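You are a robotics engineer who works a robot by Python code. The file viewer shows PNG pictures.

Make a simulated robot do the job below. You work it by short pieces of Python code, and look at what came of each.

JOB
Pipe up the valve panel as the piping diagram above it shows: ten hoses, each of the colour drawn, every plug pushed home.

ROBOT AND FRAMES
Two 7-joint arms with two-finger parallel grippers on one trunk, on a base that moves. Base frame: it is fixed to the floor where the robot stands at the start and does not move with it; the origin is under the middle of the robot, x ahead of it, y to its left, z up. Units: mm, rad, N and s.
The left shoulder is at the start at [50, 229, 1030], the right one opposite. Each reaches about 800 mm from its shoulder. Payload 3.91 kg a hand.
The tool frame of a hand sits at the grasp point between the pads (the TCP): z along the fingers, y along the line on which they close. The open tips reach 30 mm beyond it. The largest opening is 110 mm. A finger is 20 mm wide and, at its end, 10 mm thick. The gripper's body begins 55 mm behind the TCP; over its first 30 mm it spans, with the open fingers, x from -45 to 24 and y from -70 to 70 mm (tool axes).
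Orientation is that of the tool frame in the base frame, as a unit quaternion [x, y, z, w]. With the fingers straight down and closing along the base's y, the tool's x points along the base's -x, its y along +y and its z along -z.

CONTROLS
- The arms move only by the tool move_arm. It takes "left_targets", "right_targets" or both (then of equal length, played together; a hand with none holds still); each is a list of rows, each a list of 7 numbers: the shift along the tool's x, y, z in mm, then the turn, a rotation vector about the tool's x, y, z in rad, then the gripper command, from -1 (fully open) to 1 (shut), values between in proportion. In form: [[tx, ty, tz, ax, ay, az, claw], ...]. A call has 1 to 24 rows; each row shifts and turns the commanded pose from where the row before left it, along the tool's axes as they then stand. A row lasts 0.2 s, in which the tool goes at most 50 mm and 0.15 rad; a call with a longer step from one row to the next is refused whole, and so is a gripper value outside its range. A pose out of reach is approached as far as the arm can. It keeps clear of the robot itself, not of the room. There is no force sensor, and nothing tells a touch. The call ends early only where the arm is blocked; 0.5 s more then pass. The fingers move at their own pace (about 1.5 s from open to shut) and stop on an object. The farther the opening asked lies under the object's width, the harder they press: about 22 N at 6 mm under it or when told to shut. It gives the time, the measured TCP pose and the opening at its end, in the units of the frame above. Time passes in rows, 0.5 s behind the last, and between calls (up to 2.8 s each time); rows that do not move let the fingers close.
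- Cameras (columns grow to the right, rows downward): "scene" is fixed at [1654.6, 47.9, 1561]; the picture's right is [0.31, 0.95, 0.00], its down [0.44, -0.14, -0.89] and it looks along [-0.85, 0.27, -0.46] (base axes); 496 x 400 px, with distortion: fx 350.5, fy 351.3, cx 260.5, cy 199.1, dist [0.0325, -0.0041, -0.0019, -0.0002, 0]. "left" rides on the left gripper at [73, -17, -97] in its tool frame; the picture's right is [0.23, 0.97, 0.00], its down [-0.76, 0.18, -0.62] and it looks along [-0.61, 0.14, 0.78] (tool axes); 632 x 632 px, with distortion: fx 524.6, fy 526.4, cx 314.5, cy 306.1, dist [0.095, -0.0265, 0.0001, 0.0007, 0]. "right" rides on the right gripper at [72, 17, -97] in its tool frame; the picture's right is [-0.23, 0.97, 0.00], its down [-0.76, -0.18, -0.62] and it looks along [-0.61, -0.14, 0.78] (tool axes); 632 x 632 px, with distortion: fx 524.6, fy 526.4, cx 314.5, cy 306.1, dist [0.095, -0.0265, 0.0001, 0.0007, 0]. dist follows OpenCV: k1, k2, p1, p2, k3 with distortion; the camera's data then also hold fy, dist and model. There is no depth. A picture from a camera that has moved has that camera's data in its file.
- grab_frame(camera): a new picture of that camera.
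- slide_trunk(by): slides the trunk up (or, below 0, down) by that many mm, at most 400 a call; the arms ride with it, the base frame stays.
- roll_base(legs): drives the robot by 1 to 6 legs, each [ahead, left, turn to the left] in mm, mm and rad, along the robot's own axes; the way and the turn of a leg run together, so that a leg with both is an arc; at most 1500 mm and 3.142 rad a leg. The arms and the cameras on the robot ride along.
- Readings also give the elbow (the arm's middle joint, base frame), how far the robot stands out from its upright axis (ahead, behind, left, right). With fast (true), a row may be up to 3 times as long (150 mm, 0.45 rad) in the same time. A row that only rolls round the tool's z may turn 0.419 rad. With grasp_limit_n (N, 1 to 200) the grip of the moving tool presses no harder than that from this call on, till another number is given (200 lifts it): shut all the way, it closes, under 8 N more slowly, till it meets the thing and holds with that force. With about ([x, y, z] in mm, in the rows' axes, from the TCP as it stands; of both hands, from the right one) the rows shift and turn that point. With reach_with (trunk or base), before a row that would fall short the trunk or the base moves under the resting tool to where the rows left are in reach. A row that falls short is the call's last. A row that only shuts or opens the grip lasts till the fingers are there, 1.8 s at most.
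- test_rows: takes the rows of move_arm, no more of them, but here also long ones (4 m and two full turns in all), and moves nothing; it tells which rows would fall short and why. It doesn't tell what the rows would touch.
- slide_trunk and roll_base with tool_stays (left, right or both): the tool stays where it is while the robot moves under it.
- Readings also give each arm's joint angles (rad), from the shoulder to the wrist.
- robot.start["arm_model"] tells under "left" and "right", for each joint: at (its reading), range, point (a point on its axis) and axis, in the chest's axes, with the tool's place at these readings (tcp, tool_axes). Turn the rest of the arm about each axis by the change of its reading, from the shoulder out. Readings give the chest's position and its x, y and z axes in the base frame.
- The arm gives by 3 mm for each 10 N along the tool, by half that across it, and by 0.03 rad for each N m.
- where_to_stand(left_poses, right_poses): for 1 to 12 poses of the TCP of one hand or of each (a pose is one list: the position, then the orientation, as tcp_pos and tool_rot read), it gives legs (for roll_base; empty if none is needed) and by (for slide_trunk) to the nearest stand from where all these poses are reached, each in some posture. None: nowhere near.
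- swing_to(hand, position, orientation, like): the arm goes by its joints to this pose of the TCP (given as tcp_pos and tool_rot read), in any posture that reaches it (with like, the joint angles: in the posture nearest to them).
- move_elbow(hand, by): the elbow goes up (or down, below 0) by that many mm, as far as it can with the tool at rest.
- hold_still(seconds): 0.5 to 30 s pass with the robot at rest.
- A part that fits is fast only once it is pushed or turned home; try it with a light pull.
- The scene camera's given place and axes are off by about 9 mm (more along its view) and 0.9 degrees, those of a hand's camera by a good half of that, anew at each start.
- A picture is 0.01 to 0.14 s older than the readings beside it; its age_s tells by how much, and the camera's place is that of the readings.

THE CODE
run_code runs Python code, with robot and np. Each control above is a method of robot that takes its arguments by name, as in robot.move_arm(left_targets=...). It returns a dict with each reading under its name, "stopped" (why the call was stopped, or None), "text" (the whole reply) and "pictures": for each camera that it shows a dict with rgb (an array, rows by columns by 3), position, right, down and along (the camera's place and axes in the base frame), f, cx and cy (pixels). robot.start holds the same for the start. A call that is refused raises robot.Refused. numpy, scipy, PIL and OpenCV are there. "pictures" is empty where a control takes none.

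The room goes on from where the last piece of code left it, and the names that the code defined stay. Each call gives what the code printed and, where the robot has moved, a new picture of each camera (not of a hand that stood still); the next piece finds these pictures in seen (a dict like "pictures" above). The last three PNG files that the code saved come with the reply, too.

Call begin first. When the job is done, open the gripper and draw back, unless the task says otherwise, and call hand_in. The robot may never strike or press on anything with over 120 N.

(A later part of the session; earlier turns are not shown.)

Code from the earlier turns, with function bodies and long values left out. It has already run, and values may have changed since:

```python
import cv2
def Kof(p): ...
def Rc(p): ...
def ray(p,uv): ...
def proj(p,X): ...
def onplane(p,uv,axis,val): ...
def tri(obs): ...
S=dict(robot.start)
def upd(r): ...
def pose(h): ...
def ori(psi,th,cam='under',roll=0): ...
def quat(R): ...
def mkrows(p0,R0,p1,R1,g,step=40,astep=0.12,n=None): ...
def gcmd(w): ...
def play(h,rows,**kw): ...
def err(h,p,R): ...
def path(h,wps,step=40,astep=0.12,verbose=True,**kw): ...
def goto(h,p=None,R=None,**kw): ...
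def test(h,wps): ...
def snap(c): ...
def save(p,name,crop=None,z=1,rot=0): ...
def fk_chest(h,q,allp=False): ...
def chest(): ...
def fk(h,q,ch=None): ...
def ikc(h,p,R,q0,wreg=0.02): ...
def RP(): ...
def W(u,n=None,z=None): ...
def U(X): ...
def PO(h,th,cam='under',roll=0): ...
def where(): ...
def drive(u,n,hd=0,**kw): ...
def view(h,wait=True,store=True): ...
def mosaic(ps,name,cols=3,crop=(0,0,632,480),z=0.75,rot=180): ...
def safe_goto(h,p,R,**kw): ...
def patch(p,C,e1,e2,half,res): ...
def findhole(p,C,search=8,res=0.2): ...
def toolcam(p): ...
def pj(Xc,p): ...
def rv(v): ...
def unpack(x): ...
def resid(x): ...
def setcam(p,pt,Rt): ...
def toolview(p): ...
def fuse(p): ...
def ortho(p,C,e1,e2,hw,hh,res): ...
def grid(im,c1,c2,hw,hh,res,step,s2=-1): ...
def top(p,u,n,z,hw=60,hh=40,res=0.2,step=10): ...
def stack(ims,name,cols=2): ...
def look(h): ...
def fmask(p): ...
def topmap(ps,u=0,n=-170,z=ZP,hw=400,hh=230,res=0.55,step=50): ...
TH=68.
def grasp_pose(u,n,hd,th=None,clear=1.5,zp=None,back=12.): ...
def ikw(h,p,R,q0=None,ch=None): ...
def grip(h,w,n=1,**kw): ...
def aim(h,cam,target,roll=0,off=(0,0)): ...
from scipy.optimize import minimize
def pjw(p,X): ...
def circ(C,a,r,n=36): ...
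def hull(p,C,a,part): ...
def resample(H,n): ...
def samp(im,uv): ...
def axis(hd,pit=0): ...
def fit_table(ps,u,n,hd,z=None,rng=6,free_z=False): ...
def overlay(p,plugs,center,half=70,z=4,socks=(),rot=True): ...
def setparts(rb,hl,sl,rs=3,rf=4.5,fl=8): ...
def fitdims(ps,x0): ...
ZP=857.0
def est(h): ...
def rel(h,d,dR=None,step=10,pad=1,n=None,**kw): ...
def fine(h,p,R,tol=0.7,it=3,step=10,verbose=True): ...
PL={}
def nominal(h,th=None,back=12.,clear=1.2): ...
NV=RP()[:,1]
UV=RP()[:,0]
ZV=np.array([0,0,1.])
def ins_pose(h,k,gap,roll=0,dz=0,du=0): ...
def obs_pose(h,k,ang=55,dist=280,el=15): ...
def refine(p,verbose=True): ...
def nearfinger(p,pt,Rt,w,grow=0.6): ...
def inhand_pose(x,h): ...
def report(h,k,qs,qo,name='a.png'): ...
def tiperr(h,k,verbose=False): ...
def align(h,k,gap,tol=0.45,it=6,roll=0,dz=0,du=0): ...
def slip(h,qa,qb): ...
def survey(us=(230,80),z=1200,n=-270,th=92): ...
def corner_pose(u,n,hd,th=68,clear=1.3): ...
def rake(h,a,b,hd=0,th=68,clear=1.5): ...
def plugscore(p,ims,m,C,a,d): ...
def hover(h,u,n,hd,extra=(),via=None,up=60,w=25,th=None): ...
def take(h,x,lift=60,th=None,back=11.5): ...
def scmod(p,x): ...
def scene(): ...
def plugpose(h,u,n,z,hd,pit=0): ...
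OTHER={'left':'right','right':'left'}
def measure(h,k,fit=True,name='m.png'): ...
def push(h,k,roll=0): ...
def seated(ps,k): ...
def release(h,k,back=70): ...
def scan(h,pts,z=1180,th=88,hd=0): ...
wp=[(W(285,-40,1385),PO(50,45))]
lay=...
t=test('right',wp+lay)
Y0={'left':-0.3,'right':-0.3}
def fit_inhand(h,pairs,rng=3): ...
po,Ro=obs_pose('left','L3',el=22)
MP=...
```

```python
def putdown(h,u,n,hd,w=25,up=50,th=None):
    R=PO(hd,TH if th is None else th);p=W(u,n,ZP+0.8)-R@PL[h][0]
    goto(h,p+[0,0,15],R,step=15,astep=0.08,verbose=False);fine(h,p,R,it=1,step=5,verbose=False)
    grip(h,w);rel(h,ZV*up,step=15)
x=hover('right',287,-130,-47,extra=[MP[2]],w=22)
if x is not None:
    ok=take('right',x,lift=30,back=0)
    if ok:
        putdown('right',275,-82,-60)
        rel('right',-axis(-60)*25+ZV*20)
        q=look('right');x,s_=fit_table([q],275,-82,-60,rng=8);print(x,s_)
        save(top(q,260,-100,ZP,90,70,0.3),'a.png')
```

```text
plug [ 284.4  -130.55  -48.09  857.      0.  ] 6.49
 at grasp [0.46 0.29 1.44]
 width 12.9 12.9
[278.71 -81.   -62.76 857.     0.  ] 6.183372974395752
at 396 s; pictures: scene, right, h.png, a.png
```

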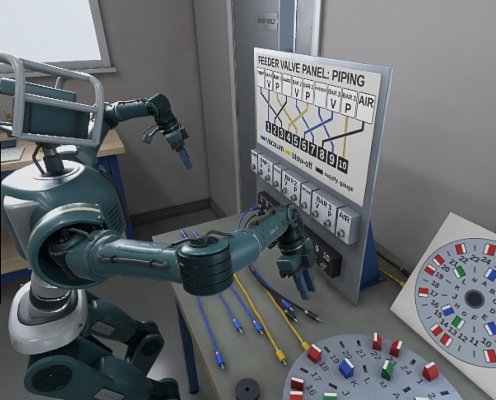

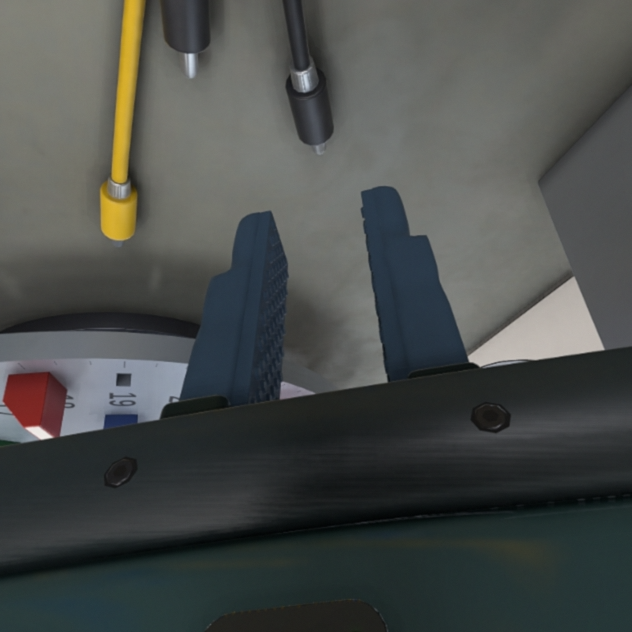

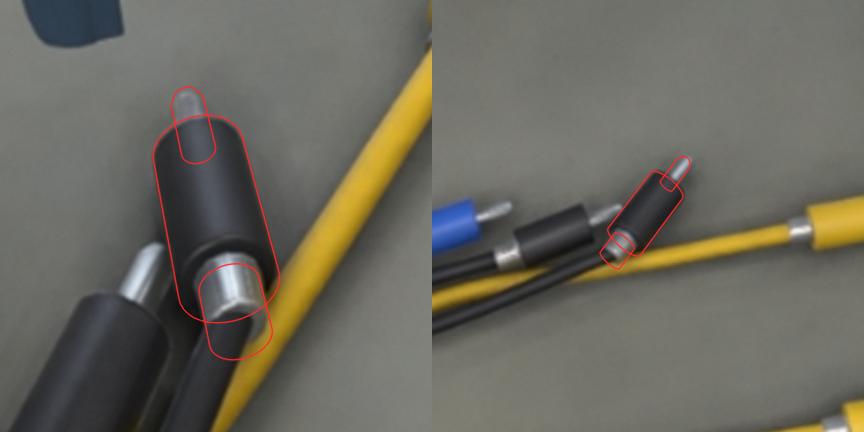

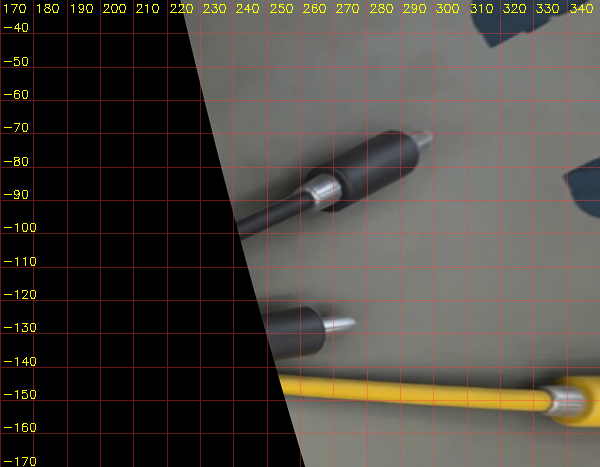

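```python
if take('right',x,back=12.5):
    path('right',[(W(200,-110,1040),PO(-45,TH)),(W(40,-130,1110),PO(-15,TH))],step=16,astep=0.07)
    s1=scene()
    drive(-215,-620)
    wp=[(W(-180,-120,1110),PO(0,TH)),ins_pose('right','U1',18)]
    t=test('right',wp);print(t)
```

```text
at grasp [-0.74 -1.49 -0.38]
 width 12.9 12.9
right at [805.7, 286.6, 1109.6] err [-0.65 -1.47 -0.4 ] [ 0.28 -0.13  0.07] w 12.9
STOPPED stopped in leg 1: the robot was blocked (the scanner: something stands in the base's way); the commanded pose is now the measured one
chest [-160.78 -620.72 1132.1 ] hd 0.14942928321792692
left [-385.12 -219.33 1130.3 ] elbow [-647.35 -428.56 1234.3 ] [2.215, 1.038, -1.679, 2.101, 1.812, -1.573, 0.89] 79.7
right [ -14.01 -131.11 1111.7 ] elbow [ 229.83 -340.57 1269.  ] [2.126, 0.618, -1.773, 1.789, 1.653, -1.538, 1.395] 12.9
every row is in reach
at 410 s; pictures: scene, right, left
```

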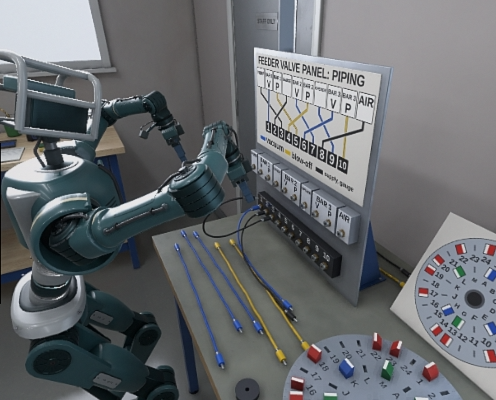

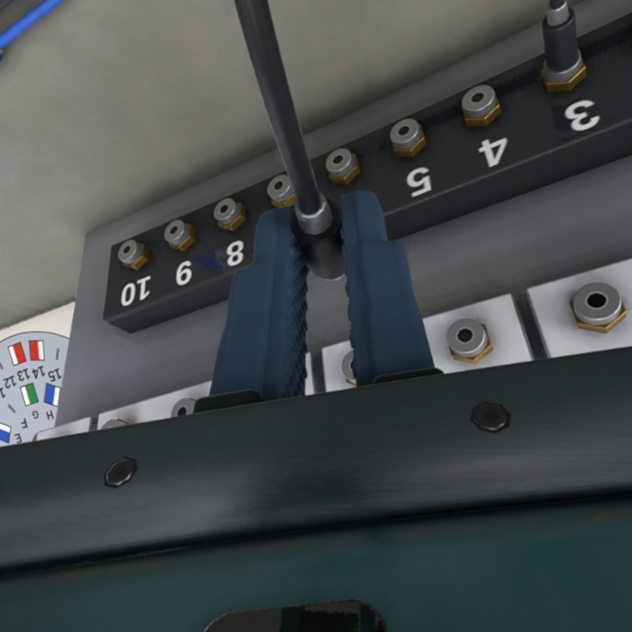

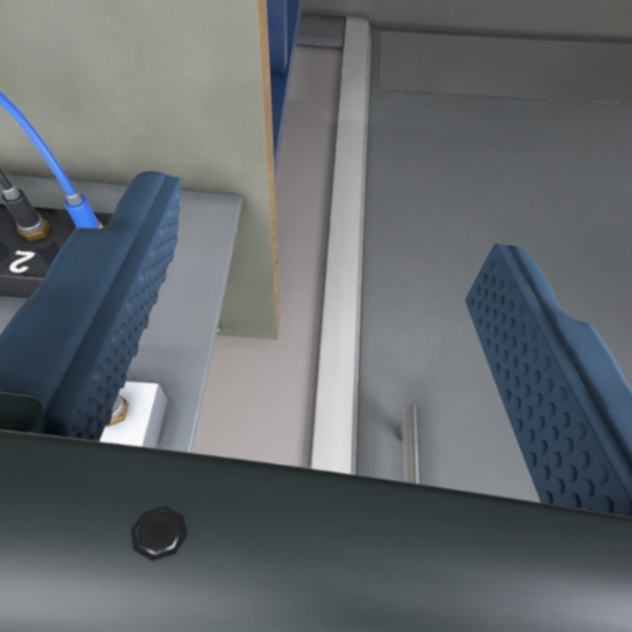

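```python
po,Ro=obs_pose('left','U1',el=18);print(U(po));safe_goto('left',po,Ro)
path('right',wp,step=16,astep=0.07)
measure('right','U1');where()
```

```text
[-381.82  -92.39 1139.28]
left at [383.8, 256.3, 1139.0] err [-0.11 -1.95 -0.28] [-0.08 -0.02 -0.05] w 79.7
right at [506.4, 313.6, 1097.3] err [-0.18  0.53 -1.86] [-0.19 -0.05 -0.05] w 12.9
 refine left ['U1', 'U2'] [-0.61  0.73 -0.22] res 0.09112707420177912
 refine right ['U3'] [0.25 0.01 0.38] res 0.043002439203633
 inhand: along -3.5 up 2.9 y 0.2 pitch -4.6 yaw 0.0 score 11.71
 tip (u,n,z) from U1 [  0.69 -21.5   -0.96] axis [ 0.02 57.09 -4.85]
chest [-160.58 -619.44 1130.6 ] hd 0.14942928321792692
left [-382.59  -94.65 1139.3 ] elbow [-637.38 -393.6  1191.  ] [1.887, 0.993, -1.531, 1.569, 2.093, -1.243, -0.457] 79.7
right [-251.99  -57.2  1097.3 ] elbow [   3.38 -287.56 1242.1 ] [1.953, -0.148, -1.698, 0.929, 1.648, -1.47, 1.077] 12.9
at 417 s; pictures: scene, right, left, m.png
```

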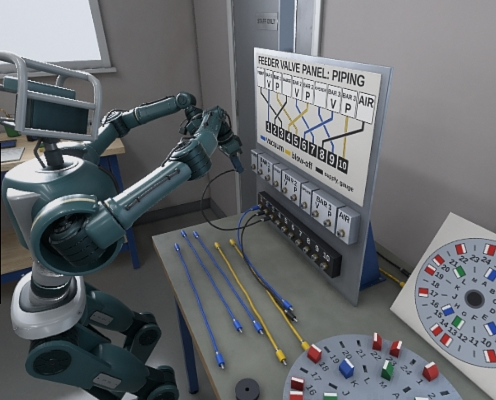

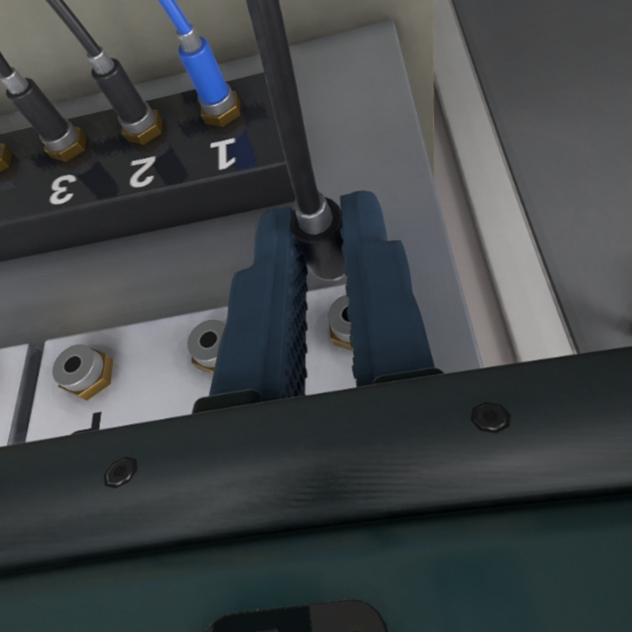

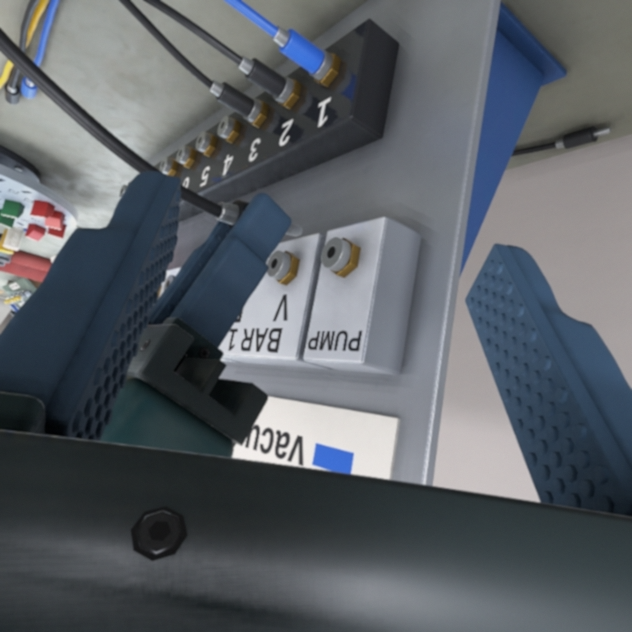

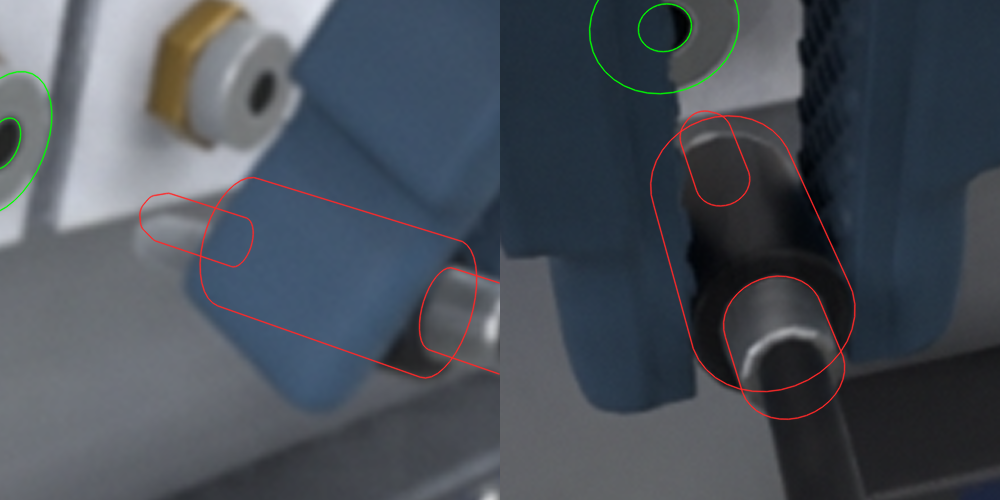

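```python
import inspect
def fit_inhand(h,pairs,rng=3):
    c_,a_=PL[h];c_=c_.copy();a_=a_.copy();c_[1]=Y0[h];a_[1]=0;PL[h]=(c_,a_/np.linalg.norm(a_))
    ms=[nearfinger(p,*T,13.0) for p,T in pairs]
    IM={s:[cv2.GaussianBlur(p['rgb'].astype(np.float32),(0,0),s) for p,T in pairs] for s in(1.4,0.7)}
    def f(x,sig,d):
        c,a=inhand_pose(x,h);tot=0
        for (p,(pt,Rt)),im,m in zip(pairs,IM[sig],ms):
            own=p['hand']==h
            for part,n,wt in(('body',96,1),('spig',40,0.3 if own else 1.0),('ferr',32,0.4)):
                P_,N=resample(hull(p,pt+Rt@c,Rt@a,part),n);g=np.linalg.norm(samp(im,P_+N*d)-samp(im,P_-N*d),axis=1)
                v=samp(m,P_)>128;tot+=wt*np.sum(np.where(v,np.sqrt(np.minimum(g,45)+2),4.0))/96
        return -tot+1.0*x[2]**2+6*x[4]**2+0.003*x[3]**2
    g=np.arange(-rng,rng+.1,1.5);cs=[]
    for c in np.arange(-6,6.1,1.5): cs.append(min((f(np.array([a,b,0,c,0]),1.4,1.8),a,b,c) for a in g for b in g))
    res=[]
    for _,a,b,c in sorted(cs)[:4]:
        x=np.array([a,b,0,c,0.])
        for sig,d,s_ in((1.4,1.8,.8),(0.7,1.0,.4),(0.7,1.0,.3)):
            r=minimize(f,x,args=(sig,d),method='Nelder-Mead',options=dict(initial_simplex=np.vstack([x,x+np.diag([1,1,.4,1,.2])*s_]),xatol=0.03,fatol=2e-3));x=r.x
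        res.append((r.fun,tuple(x)))
    res.sort();x=np.array(res[0][1])
    print(' inhand: along %.1f up %.1f y %.1f pitch %.1f yaw %.1f score %.2f'%(*x[:3],x[3]*3,x[4]*3,-res[0][0]),'alts',[(round(-a,2),round(b[3]*3,1)) for a,b in res[1:]])
    c,a=inhand_pose(x,h);print(' finger corner behind body face by %.1f'%((c+a*12.9-np.array([-10,0,29.3]))@a))
    return c,a
measure('right','U1')
```

```text
refine left ['U1', 'U2'] [-0.61  0.77 -0.18] res 0.095890785874019
 refine right ['U3'] [0.27 0.   0.39] res 0.04338750168670913
 inhand: along -0.2 up -0.1 y 0.2 pitch 0.0 yaw -0.0 score 11.64 alts [(np.float64(11.47), np.float64(10.9)), (np.float64(11.45), np.float64(11.1)), (np.float64(11.08), np.float64(15.6))]
 finger corner behind body face by 2.7
 tip (u,n,z) from U1 [  0.73 -21.65  -0.98] axis [ 0.06 57.1  -4.82]
at 418 s; pictures: scene, m.png
```

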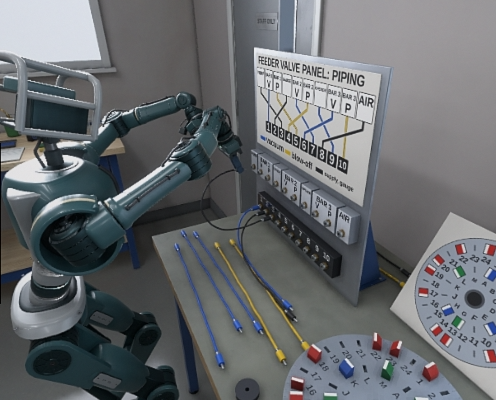

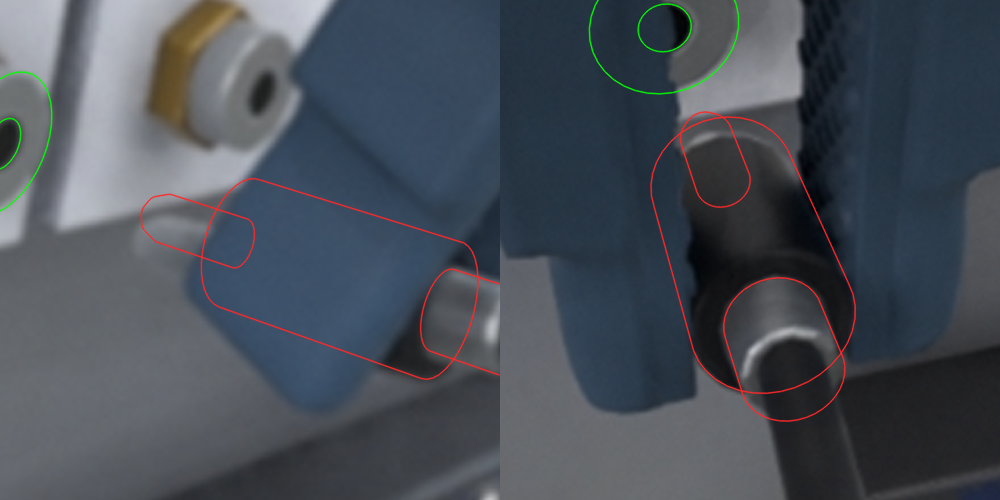

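```python
def measure(h,k,name='m.png',moves=((0,4,7),(0,6,-6))):
    pairs=[]
    for i in range(len(moves)+1):
        if i: rel(h,RP()@np.array(moves[i-1],float),step=6)
        qo=refine(look(OTHER[h]),False);qs=refine(look(h),False);pairs.append((qo,qs['tool']))
    pairs.append((qs,qs['tool']))
    PL[h]=fit_inhand(h,pairs)
    c,a=PL[h];ims=[]
    for q,(pt,Rt) in pairs[-3:]:
        own=q['hand']==h;hf=75 if own else 52
        ims.append(overlay(q,[(pt+Rt@c,Rt@a)],pt+Rt@(c+a*(-3 if own else 4)),half=hf,z=200/hf,socks=[k]))
    stack(ims,name,cols=3)
    return report(h,k,qs,qo,None)
measure('right','U1')
```

```text
inhand: along -0.1 up -1.2 y 0.0 pitch -3.6 yaw -0.1 score 25.49 alts [(np.float64(25.32), np.float64(-5.8)), (np.float64(24.67), np.float64(-0.5)), (np.float64(24.38), np.float64(12.8))]
 finger corner behind body face by 2.6
 tip (u,n,z) from U1 [  0.66 -11.86  -2.94] axis [ 0.08 56.69 -8.31]
at 423 s; pictures: scene, right, m.png
```

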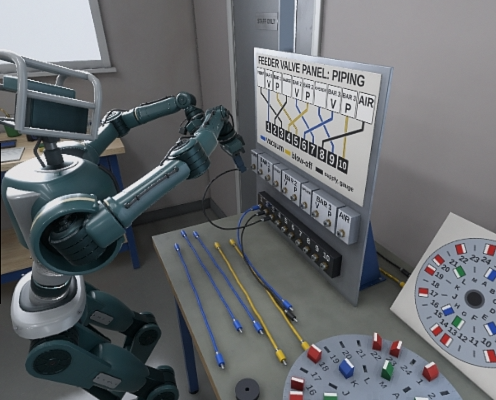

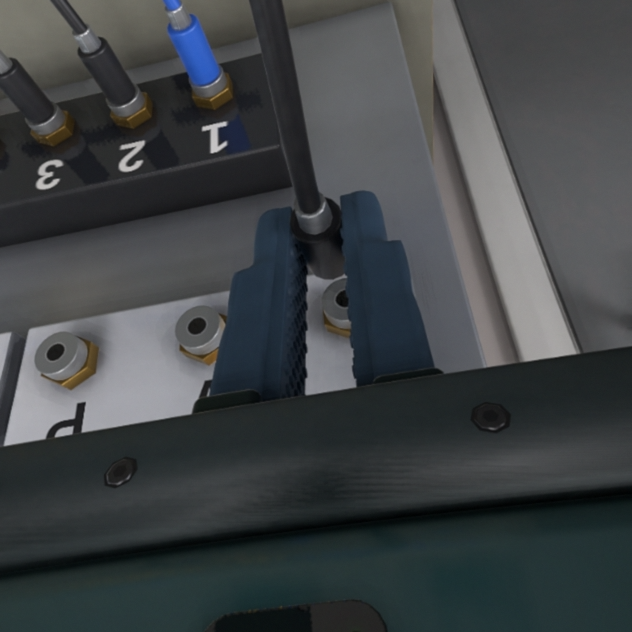

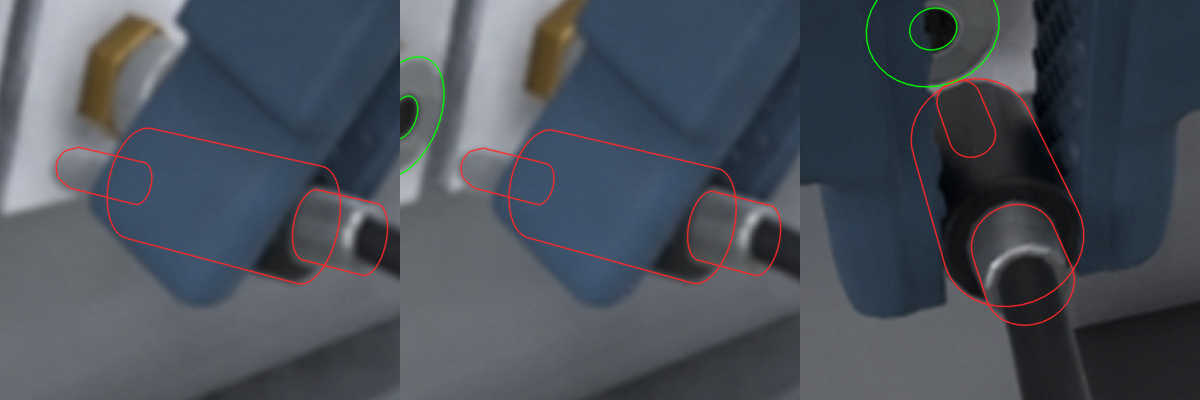

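```python
goto('right',*ins_pose('right','U1',10),step=6,astep=0.05,verbose=False)
if push('right','U1'): release('right','U1')
```

```text
align tip [ -0.11 -11.09   0.13] ang 0.5
  align tip [ 0.32 -2.58 -0.15] ang 0.3
 push 5.5 [-0.11  4.07  0.35] (0, 0, 1.0)
 push 10.5 [-0.27  7.51  0.5 ] (0, 0, 1.0)
 push 14.5 [-0.15 11.1   0.38] (0, 0, 1.0)
 push 17.5 [-0.33 12.41  0.47] (0, 0, 1.0)
 push 19.5 [-0.34 12.46  0.53] (0, 0, 1.0)
 push 21.5 [-0.35 12.58  0.41] (0, 0, 0.99)
SHORT
at 434 s; pictures: scene, right
```

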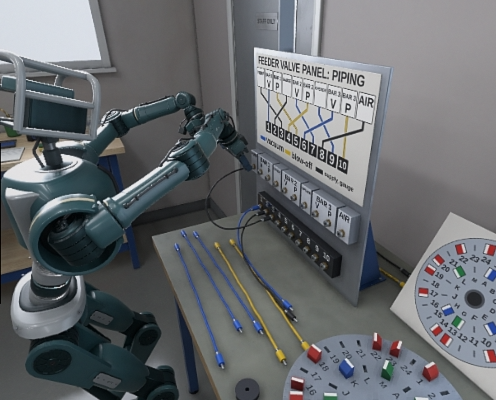

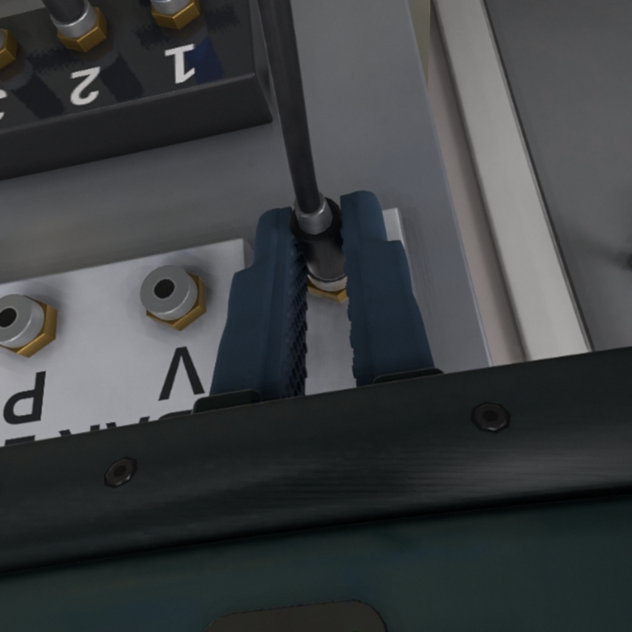

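```python
rel('right',-NV*11.5,step=1.5);print(tiperr('right','U1')[0]);rel('right',NV*2.5,step=1.5)
release('right','U1')
```

```text
[-0.25 12.64  0.53]
U1 gap to socket -0.6 -2.5
at 441 s; pictures: scene, right, s.png
```

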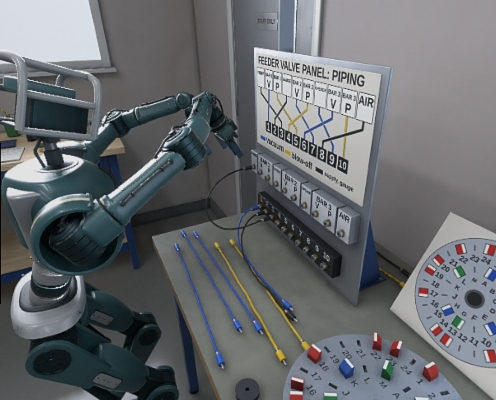

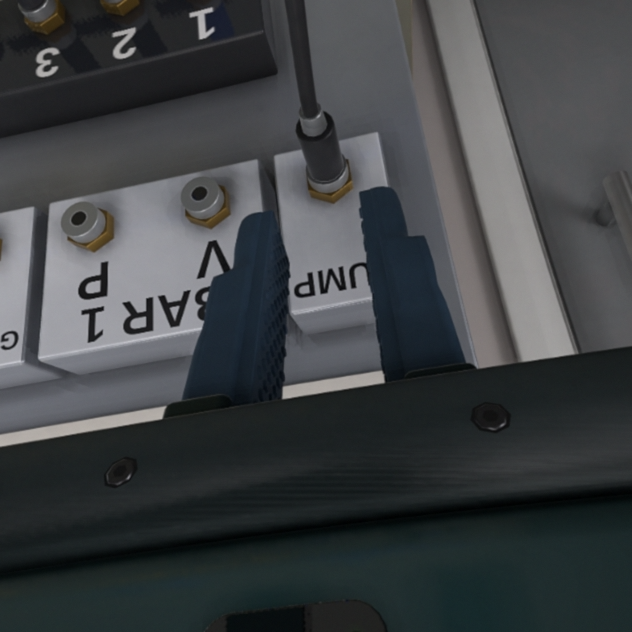

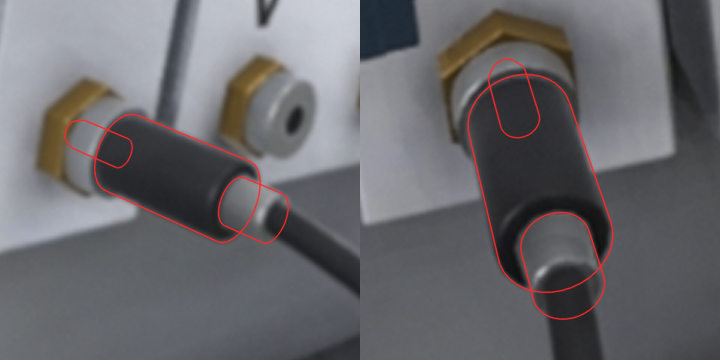

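```python
def push(h,k,roll=0):
    e,q0=align(h,k,3.5,roll=roll,it=7)
    if np.hypot(e[0],e[2])>0.9: print('not aligned');return False
    cmd=e[1];d=5.5-e[1];rel(h,NV*d-UV*e[0]-ZV*e[2],step=2);cmd+=d
    e,qs=tiperr(h,k);sl=slip(h,q0,qs);print(' push',round(cmd,1),e,sl)
    if e[1]<2.3 or max(abs(sl[0]),abs(sl[1]))>3: print('NOT ENTERING');return False
    for d in(5,4,3,2,2):
        rel(h,NV*d,step=1.5);cmd+=d
        e,qs=tiperr(h,k);sl=slip(h,q0,qs);print(' push',round(cmd,1),e,sl)
        if max(abs(sl[0]),abs(sl[1]))>4: print('SLIP');return False
        if e[1]>12.2 and cmd>19: break
    if e[1]<11.9: print('SHORT');return False
    home=e[1];d=cmd-home+2.8;rel(h,-NV*d,step=1.5);e,qs=tiperr(h,k);print(' pull',round(cmd-d,1),e,slip(h,q0,qs))
    rel(h,NV*2.5,step=1.5,pad=0)
    return e[1]>home-0.9
goto('left',W(-450,-230,1180),PO(-10,68),verbose=False)
goto('right',W(-50,-200,1180),PO(0,70),verbose=False)
drive(-70,-620)
grip('right',0)
goto('right',W(305,-150,1000),PO(0,TH),verbose=False)
rake('right',(305,-136),(305,-176))
grip('right',22)
goto('right',W(240,-165,1020),PO(-20,80),verbose=False)
q=look('right');save(top(q,250,-130,ZP,120,70,0.3),'a.png')
```

```text
chest [ -71.65 -620.06 1131.5 ] hd 0.22478624653072643
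left [-362.26 -231.51 1181.  ] elbow [-584.26 -470.2  1219.5 ] [2.274, 1.187, -1.585, 2.021, 1.85, -1.726, 0.696] 79.7
right [  36.11 -199.23 1180.5 ] elbow [ 314.45 -357.32 1295.2 ] [2.231, 0.6, -1.597, 1.847, 1.857, -1.646, 1.255] 23.8
down [ 0.13  1.66 -0.35]
at 460 s; pictures: scene, right, left, a.png
```

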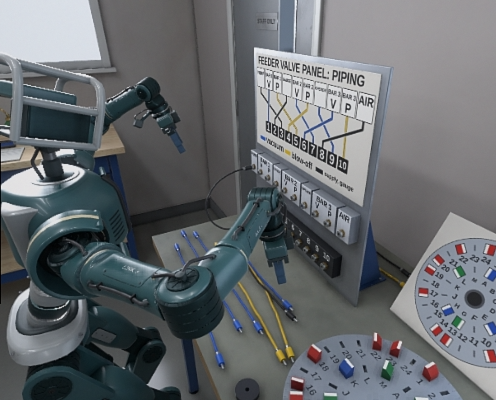

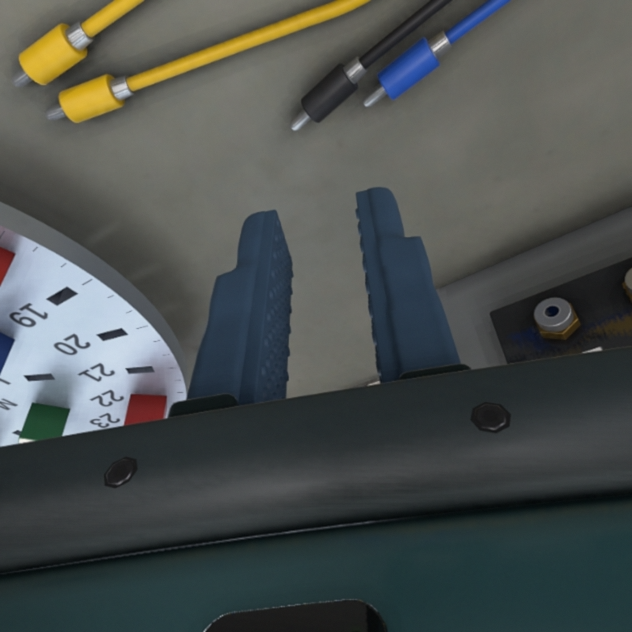

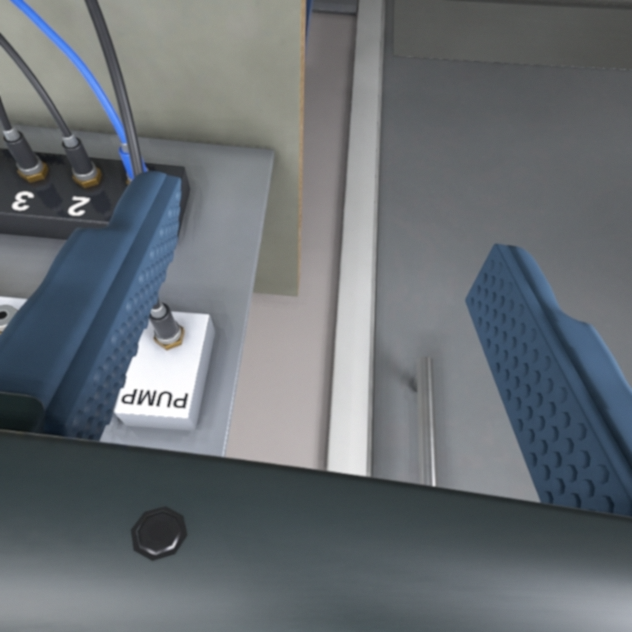

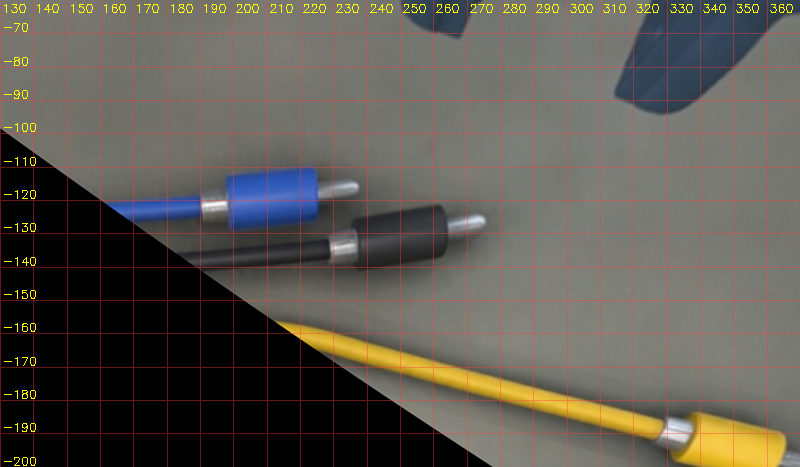

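```python
x=hover('right',250,-131,-80,extra=[q],w=22)
if x is not None and take('right',x,lift=40,back=10):
    path('right',[(W(235,-100,1000),PO(-85,TH)),(W(262,-84,930),PO(-90,TH))],step=14,verbose=False)
    putdown('right',278,-80,-92)
    goto('right',W(215,-165,1030),PO(-20,80),verbose=False)
    q=look('right')
    goto('right',W(40,-230,1150),PO(0,85),verbose=False)
    q2=look('right')
    save(topmap([q,q2],u=70,n=-130,hw=260,hh=110,res=0.5),'a.png')
```

```text
plug [ 248.89 -131.79  -80.33  857.      0.  ] 6.42
 at grasp [-0.4   0.32 -0.12]
 width 13.0 13.0
right at [820.6, 189.5, 1146.0] err [-1.62  0.16 -4.  ] [ 0.37 -0.05  0.12] w 24.9
at 481 s; pictures: scene, right, h.png, a.png
```

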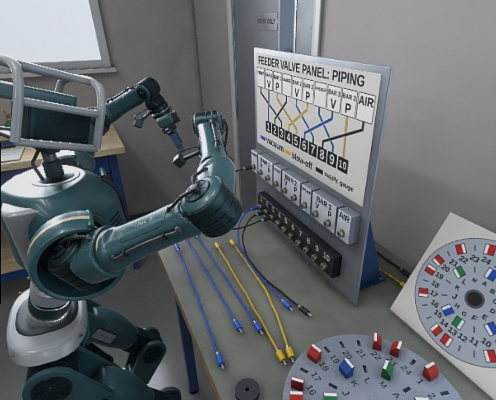

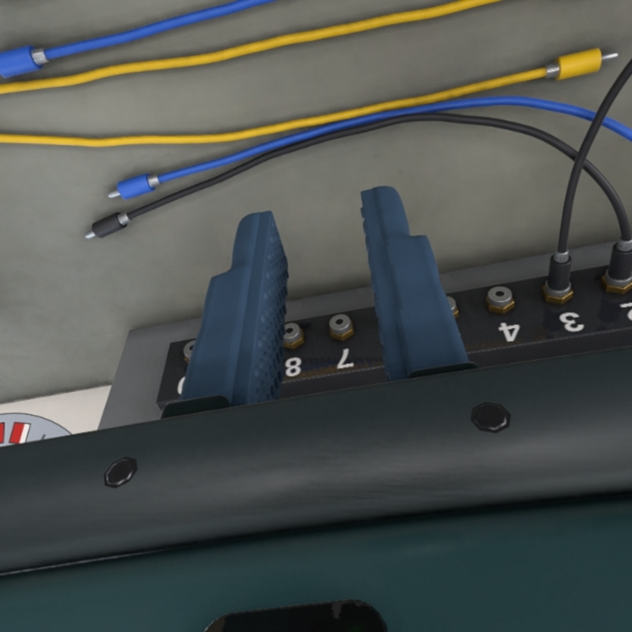

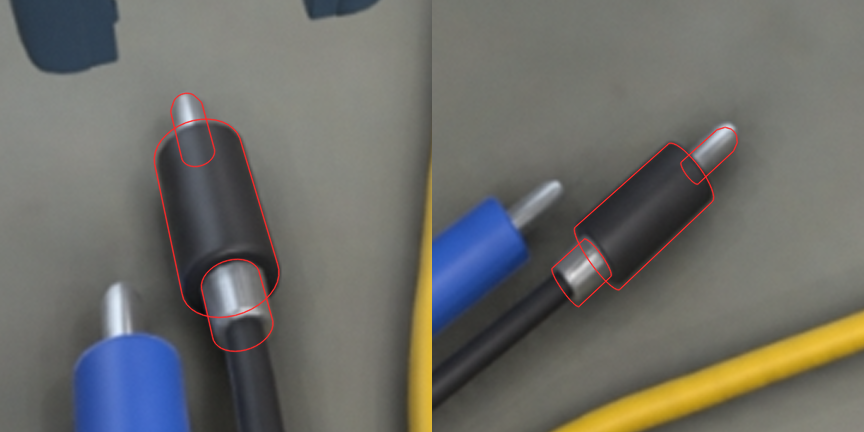

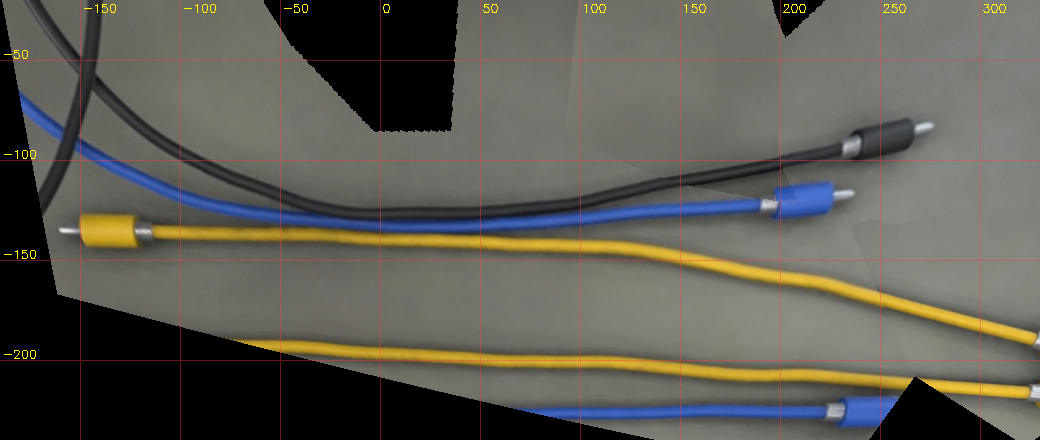

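```python
goto('right',W(170,-150,1030),PO(-40,TH),verbose=False)
x=hover('right',211,-119,-84,extra=[q],w=20)
if x is not None:
    x2=x.copy();x2[1]-=1.0
    ok=take('right',x2,lift=60,back=12)
```

```text
plug [ 210.86 -119.98  -84.33  857.      0.  ] 7.18
 at grasp [ 0.08 -0.81  0.78]
 width 12.8 12.8
at 492 s; pictures: scene, right, h.png
```

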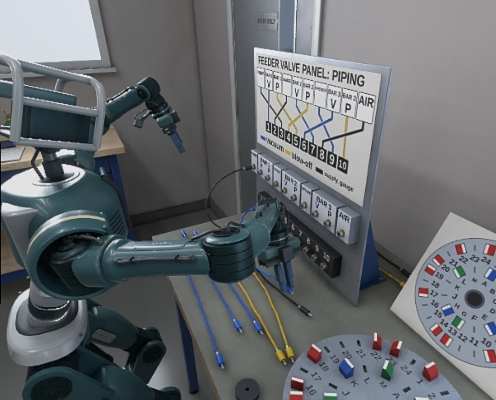

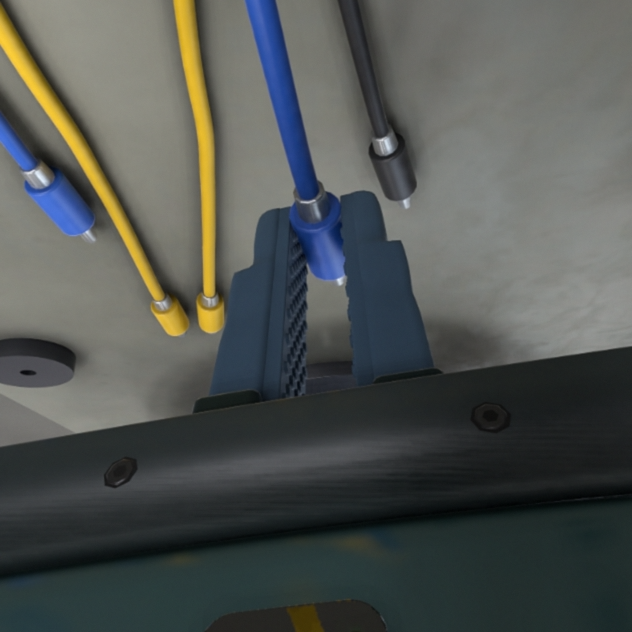

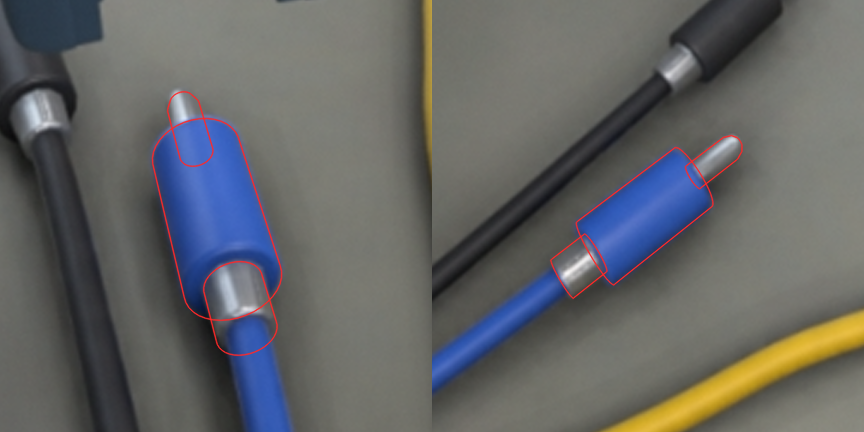

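```python
goto('left',W(-430,-200,1190),PO(-20,60),verbose=False)
wp=[(W(150,-200,1000),PO(-75,TH)),(W(30,-270,1030),PO(-55,TH)),(W(-90,-290,1070),PO(-30,TH)),(W(-180,-250,1110),PO(-10,TH)),(W(-196,-110,1115),PO(0,TH))]
t=test('right',wp);print(t)
if 'every' in t:
    ss=[]
    for w_ in wp[:4]:
        path('right',[w_],step=16,astep=0.07,verbose=False);ss.append(scene())
    mosaic(ss,'a.png',cols=4,crop=(150,130,330,330),z=2,rot=0)
```

```text
every row is in reach
at 501 s; pictures: scene, right, left, a.png
```

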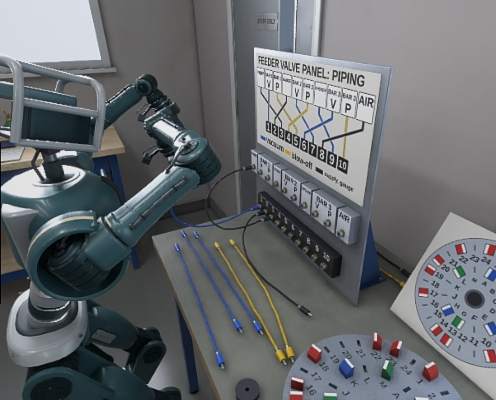

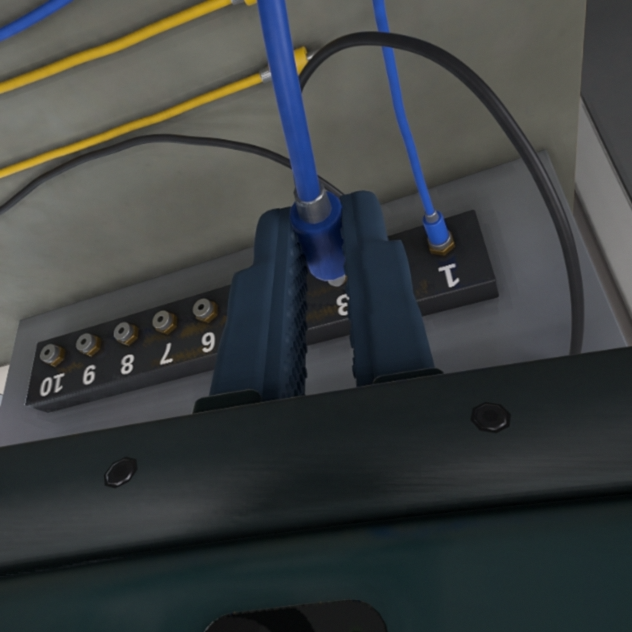

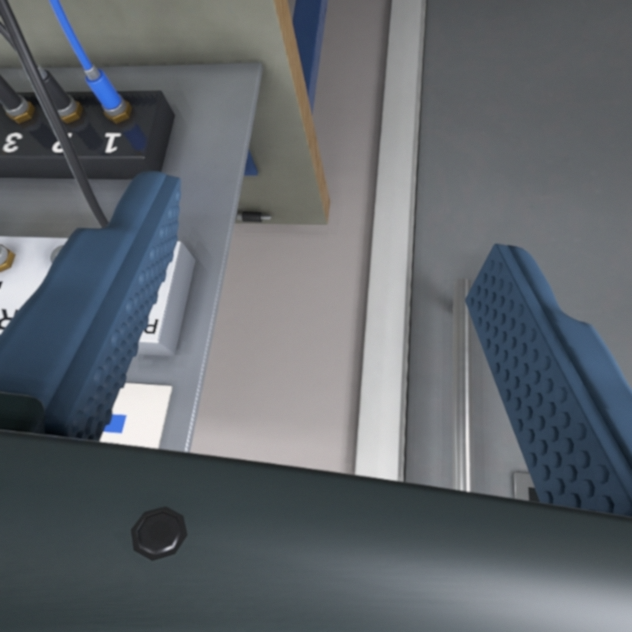

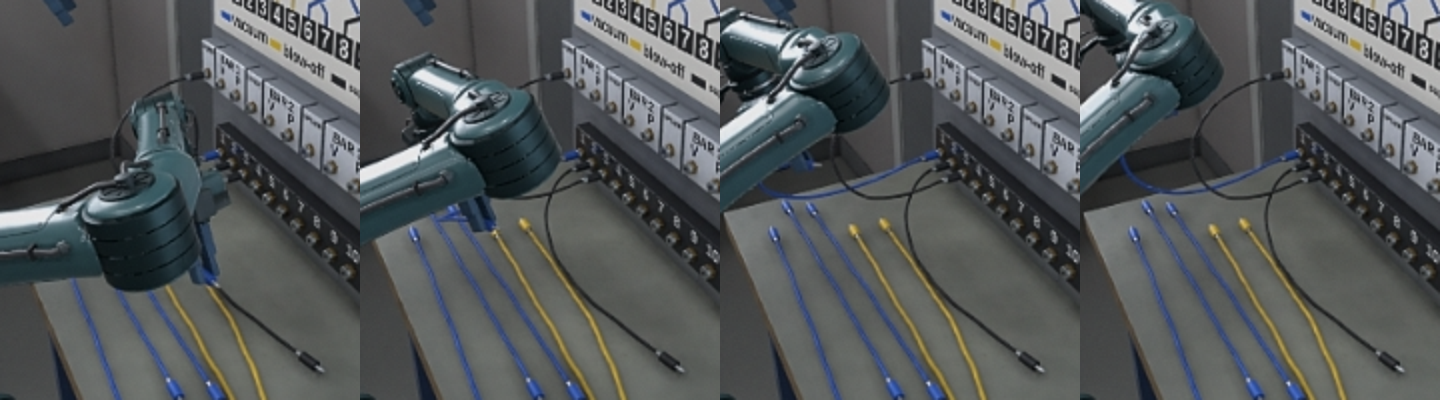

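```python
drive(-125,-620,tool_stays='right')
def prep(h,k,el=20,ang=55,gap=22,via=(),dist=280):
    wp=list(via)+[ins_pose(h,k,gap)]
    t=test(h,wp+[ins_pose(h,k,-22)])
    if 'every' not in t: print(t);return False
    path(h,wp,step=14,astep=0.07,verbose=False)
    o=OTHER[h]
    if abs(S[o+'_width']-80)>5: grip(o,80)
    if not safe_goto(o,*obs_pose(o,k,ang=ang,el=el,dist=dist),verbose=False): return False
    measure(h,k);return True
prep('right','U2',via=[(W(-196,-110,1115),PO(0,TH))],el=22)
```

```text
chest [-125.94 -620.05 1131.5 ] hd 0.22478624653072643
left [-483.99 -199.28 1191.6 ] elbow [-650.75 -498.2  1188.6 ] [2.213, 1.328, -1.539, 1.866, 1.803, -1.637, 0.251] 79.7
right [-179.53 -250.35 1110.3 ] elbow [ 109.01 -293.3  1272.7 ] [2.047, 0.082, -1.499, 1.777, 1.688, -1.698, 1.871] 12.8
 inhand: along -0.6 up 0.9 y 0.0 pitch 0.3 yaw 0.0 score 25.95 alts [(np.float64(25.94), np.float64(0.4)), (np.float64(25.94), np.float64(0.4)), (np.float64(24.05), np.float64(10.3))]
 finger corner behind body face by 3.9
 tip (u,n,z) from U2 [  0.04 -11.79   2.69] axis [ 0.25 57.3   0.67]
at 513 s; pictures: scene, right, left, m.png
```

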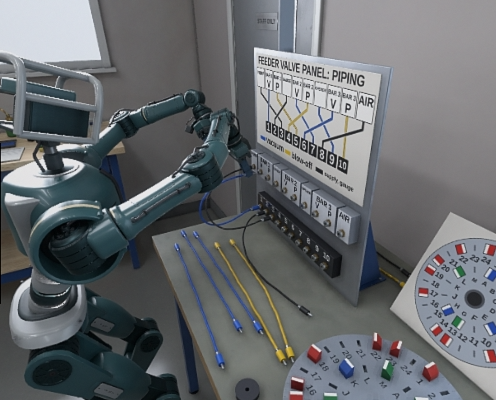

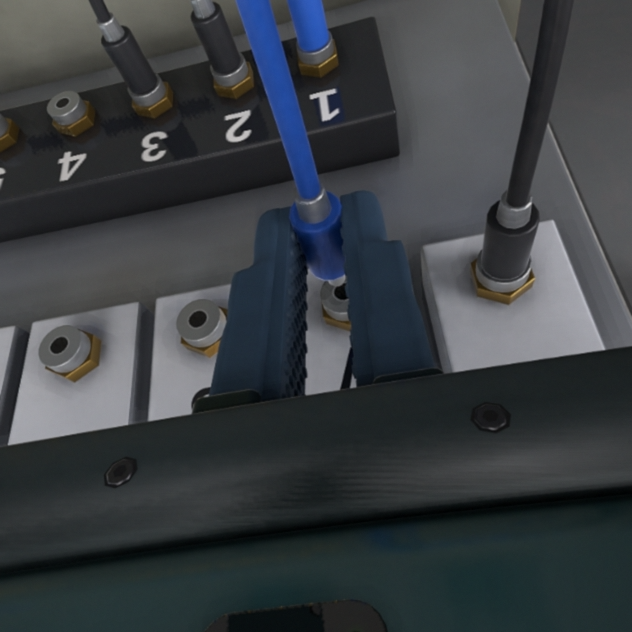

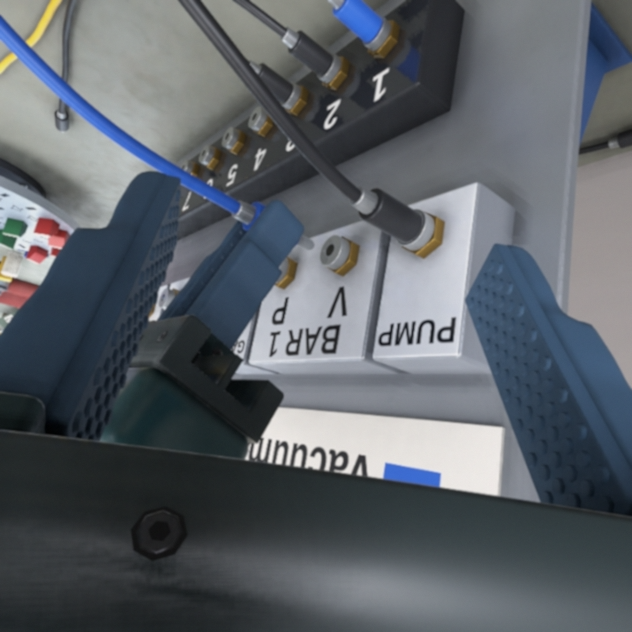

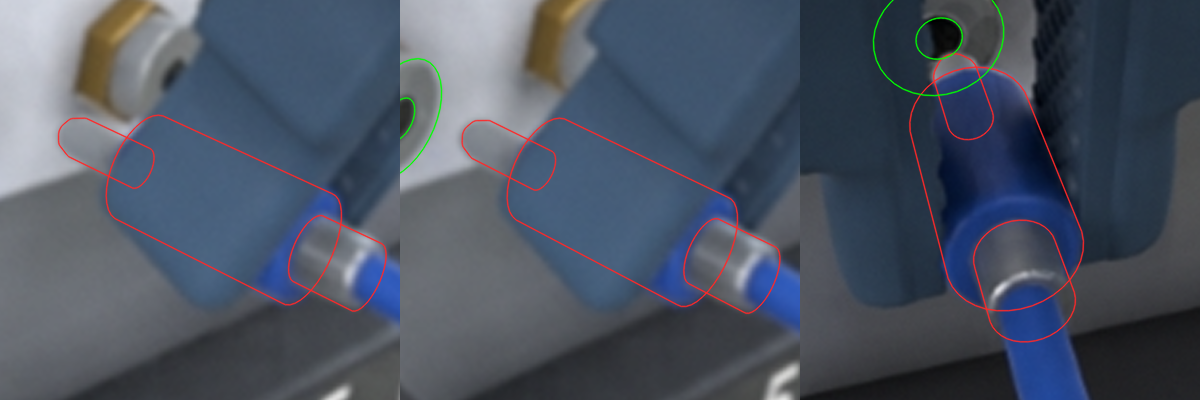

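```python
if push('right','U2'):
    release('right','U2')
    goto('left',W(-400,-180,1200),PO(-20,60),verbose=False)
    goto('right',W(-20,-170,1190),PO(0,70),verbose=False)
    drive(-70,-620)
    goto('right',W(235,-140,1030),PO(-20,80),verbose=False)
    q=look('right');x,s_=fit_table([q],252,-87,-78,rng=6);print(x,s_)
    x=hover('right',*x[:3],extra=[q],via=[(W(230,-120,990),PO(-75,TH))])
```

```text
align tip [  0.05 -11.79   2.67] ang 0.7
  align tip [ 1.76 -3.89 -0.5 ] ang 0.7
  align tip [-0.44 -3.28  0.55] ang 0.7
  align tip [-0.29 -3.06 -0.76] ang 0.7
  align tip [-0.22 -2.97  0.13] ang 0.7
 push 5.5 [-0.08  3.68  0.07] (0, 0, 1.0)
 push 10.5 [-0.14  7.43  0.11] (0, 0, 1.0)
 push 14.5 [-0.11  9.07  0.08] (0, 0, 0.99)
 push 17.5 [-0.21 13.16  0.3 ] (0, 0, 0.99)
 push 19.5 [-0.28 13.12  0.32] (0, 0, 0.99)
 pull 10.3 [-0.12 13.2   0.35] (0, 0, 0.99)
U2 gap to socket -0.2 -1.5
chest [ -70.71 -620.52 1131.6 ] hd 0.23043944068351152
left [-345.84 -182.29 1201.6 ] elbow [-572.19 -454.31 1224.9 ] [2.234, 1.134, -1.573, 1.897, 1.813, -1.562, 0.469] 79.7
right [  37.23 -167.1  1190.6 ] elbow [ 301.19 -329.56 1270.2 ] [2.077, 0.546, -1.431, 1.709, 1.738, -1.773, 1.19] 23.8
[249.94 -88.67 -75.06 857.     0.  ] 6.989898681640625
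right at [987.6, 352.6, 945.0] err [2.45 0.19 3.24] [-0.26 -0.22 -0.15] w 23.8
plug [249.83 -89.33 -74.55 857.     0.  ] 6.67
at 542 s; pictures: scene, right, left, s.png, h.png
```

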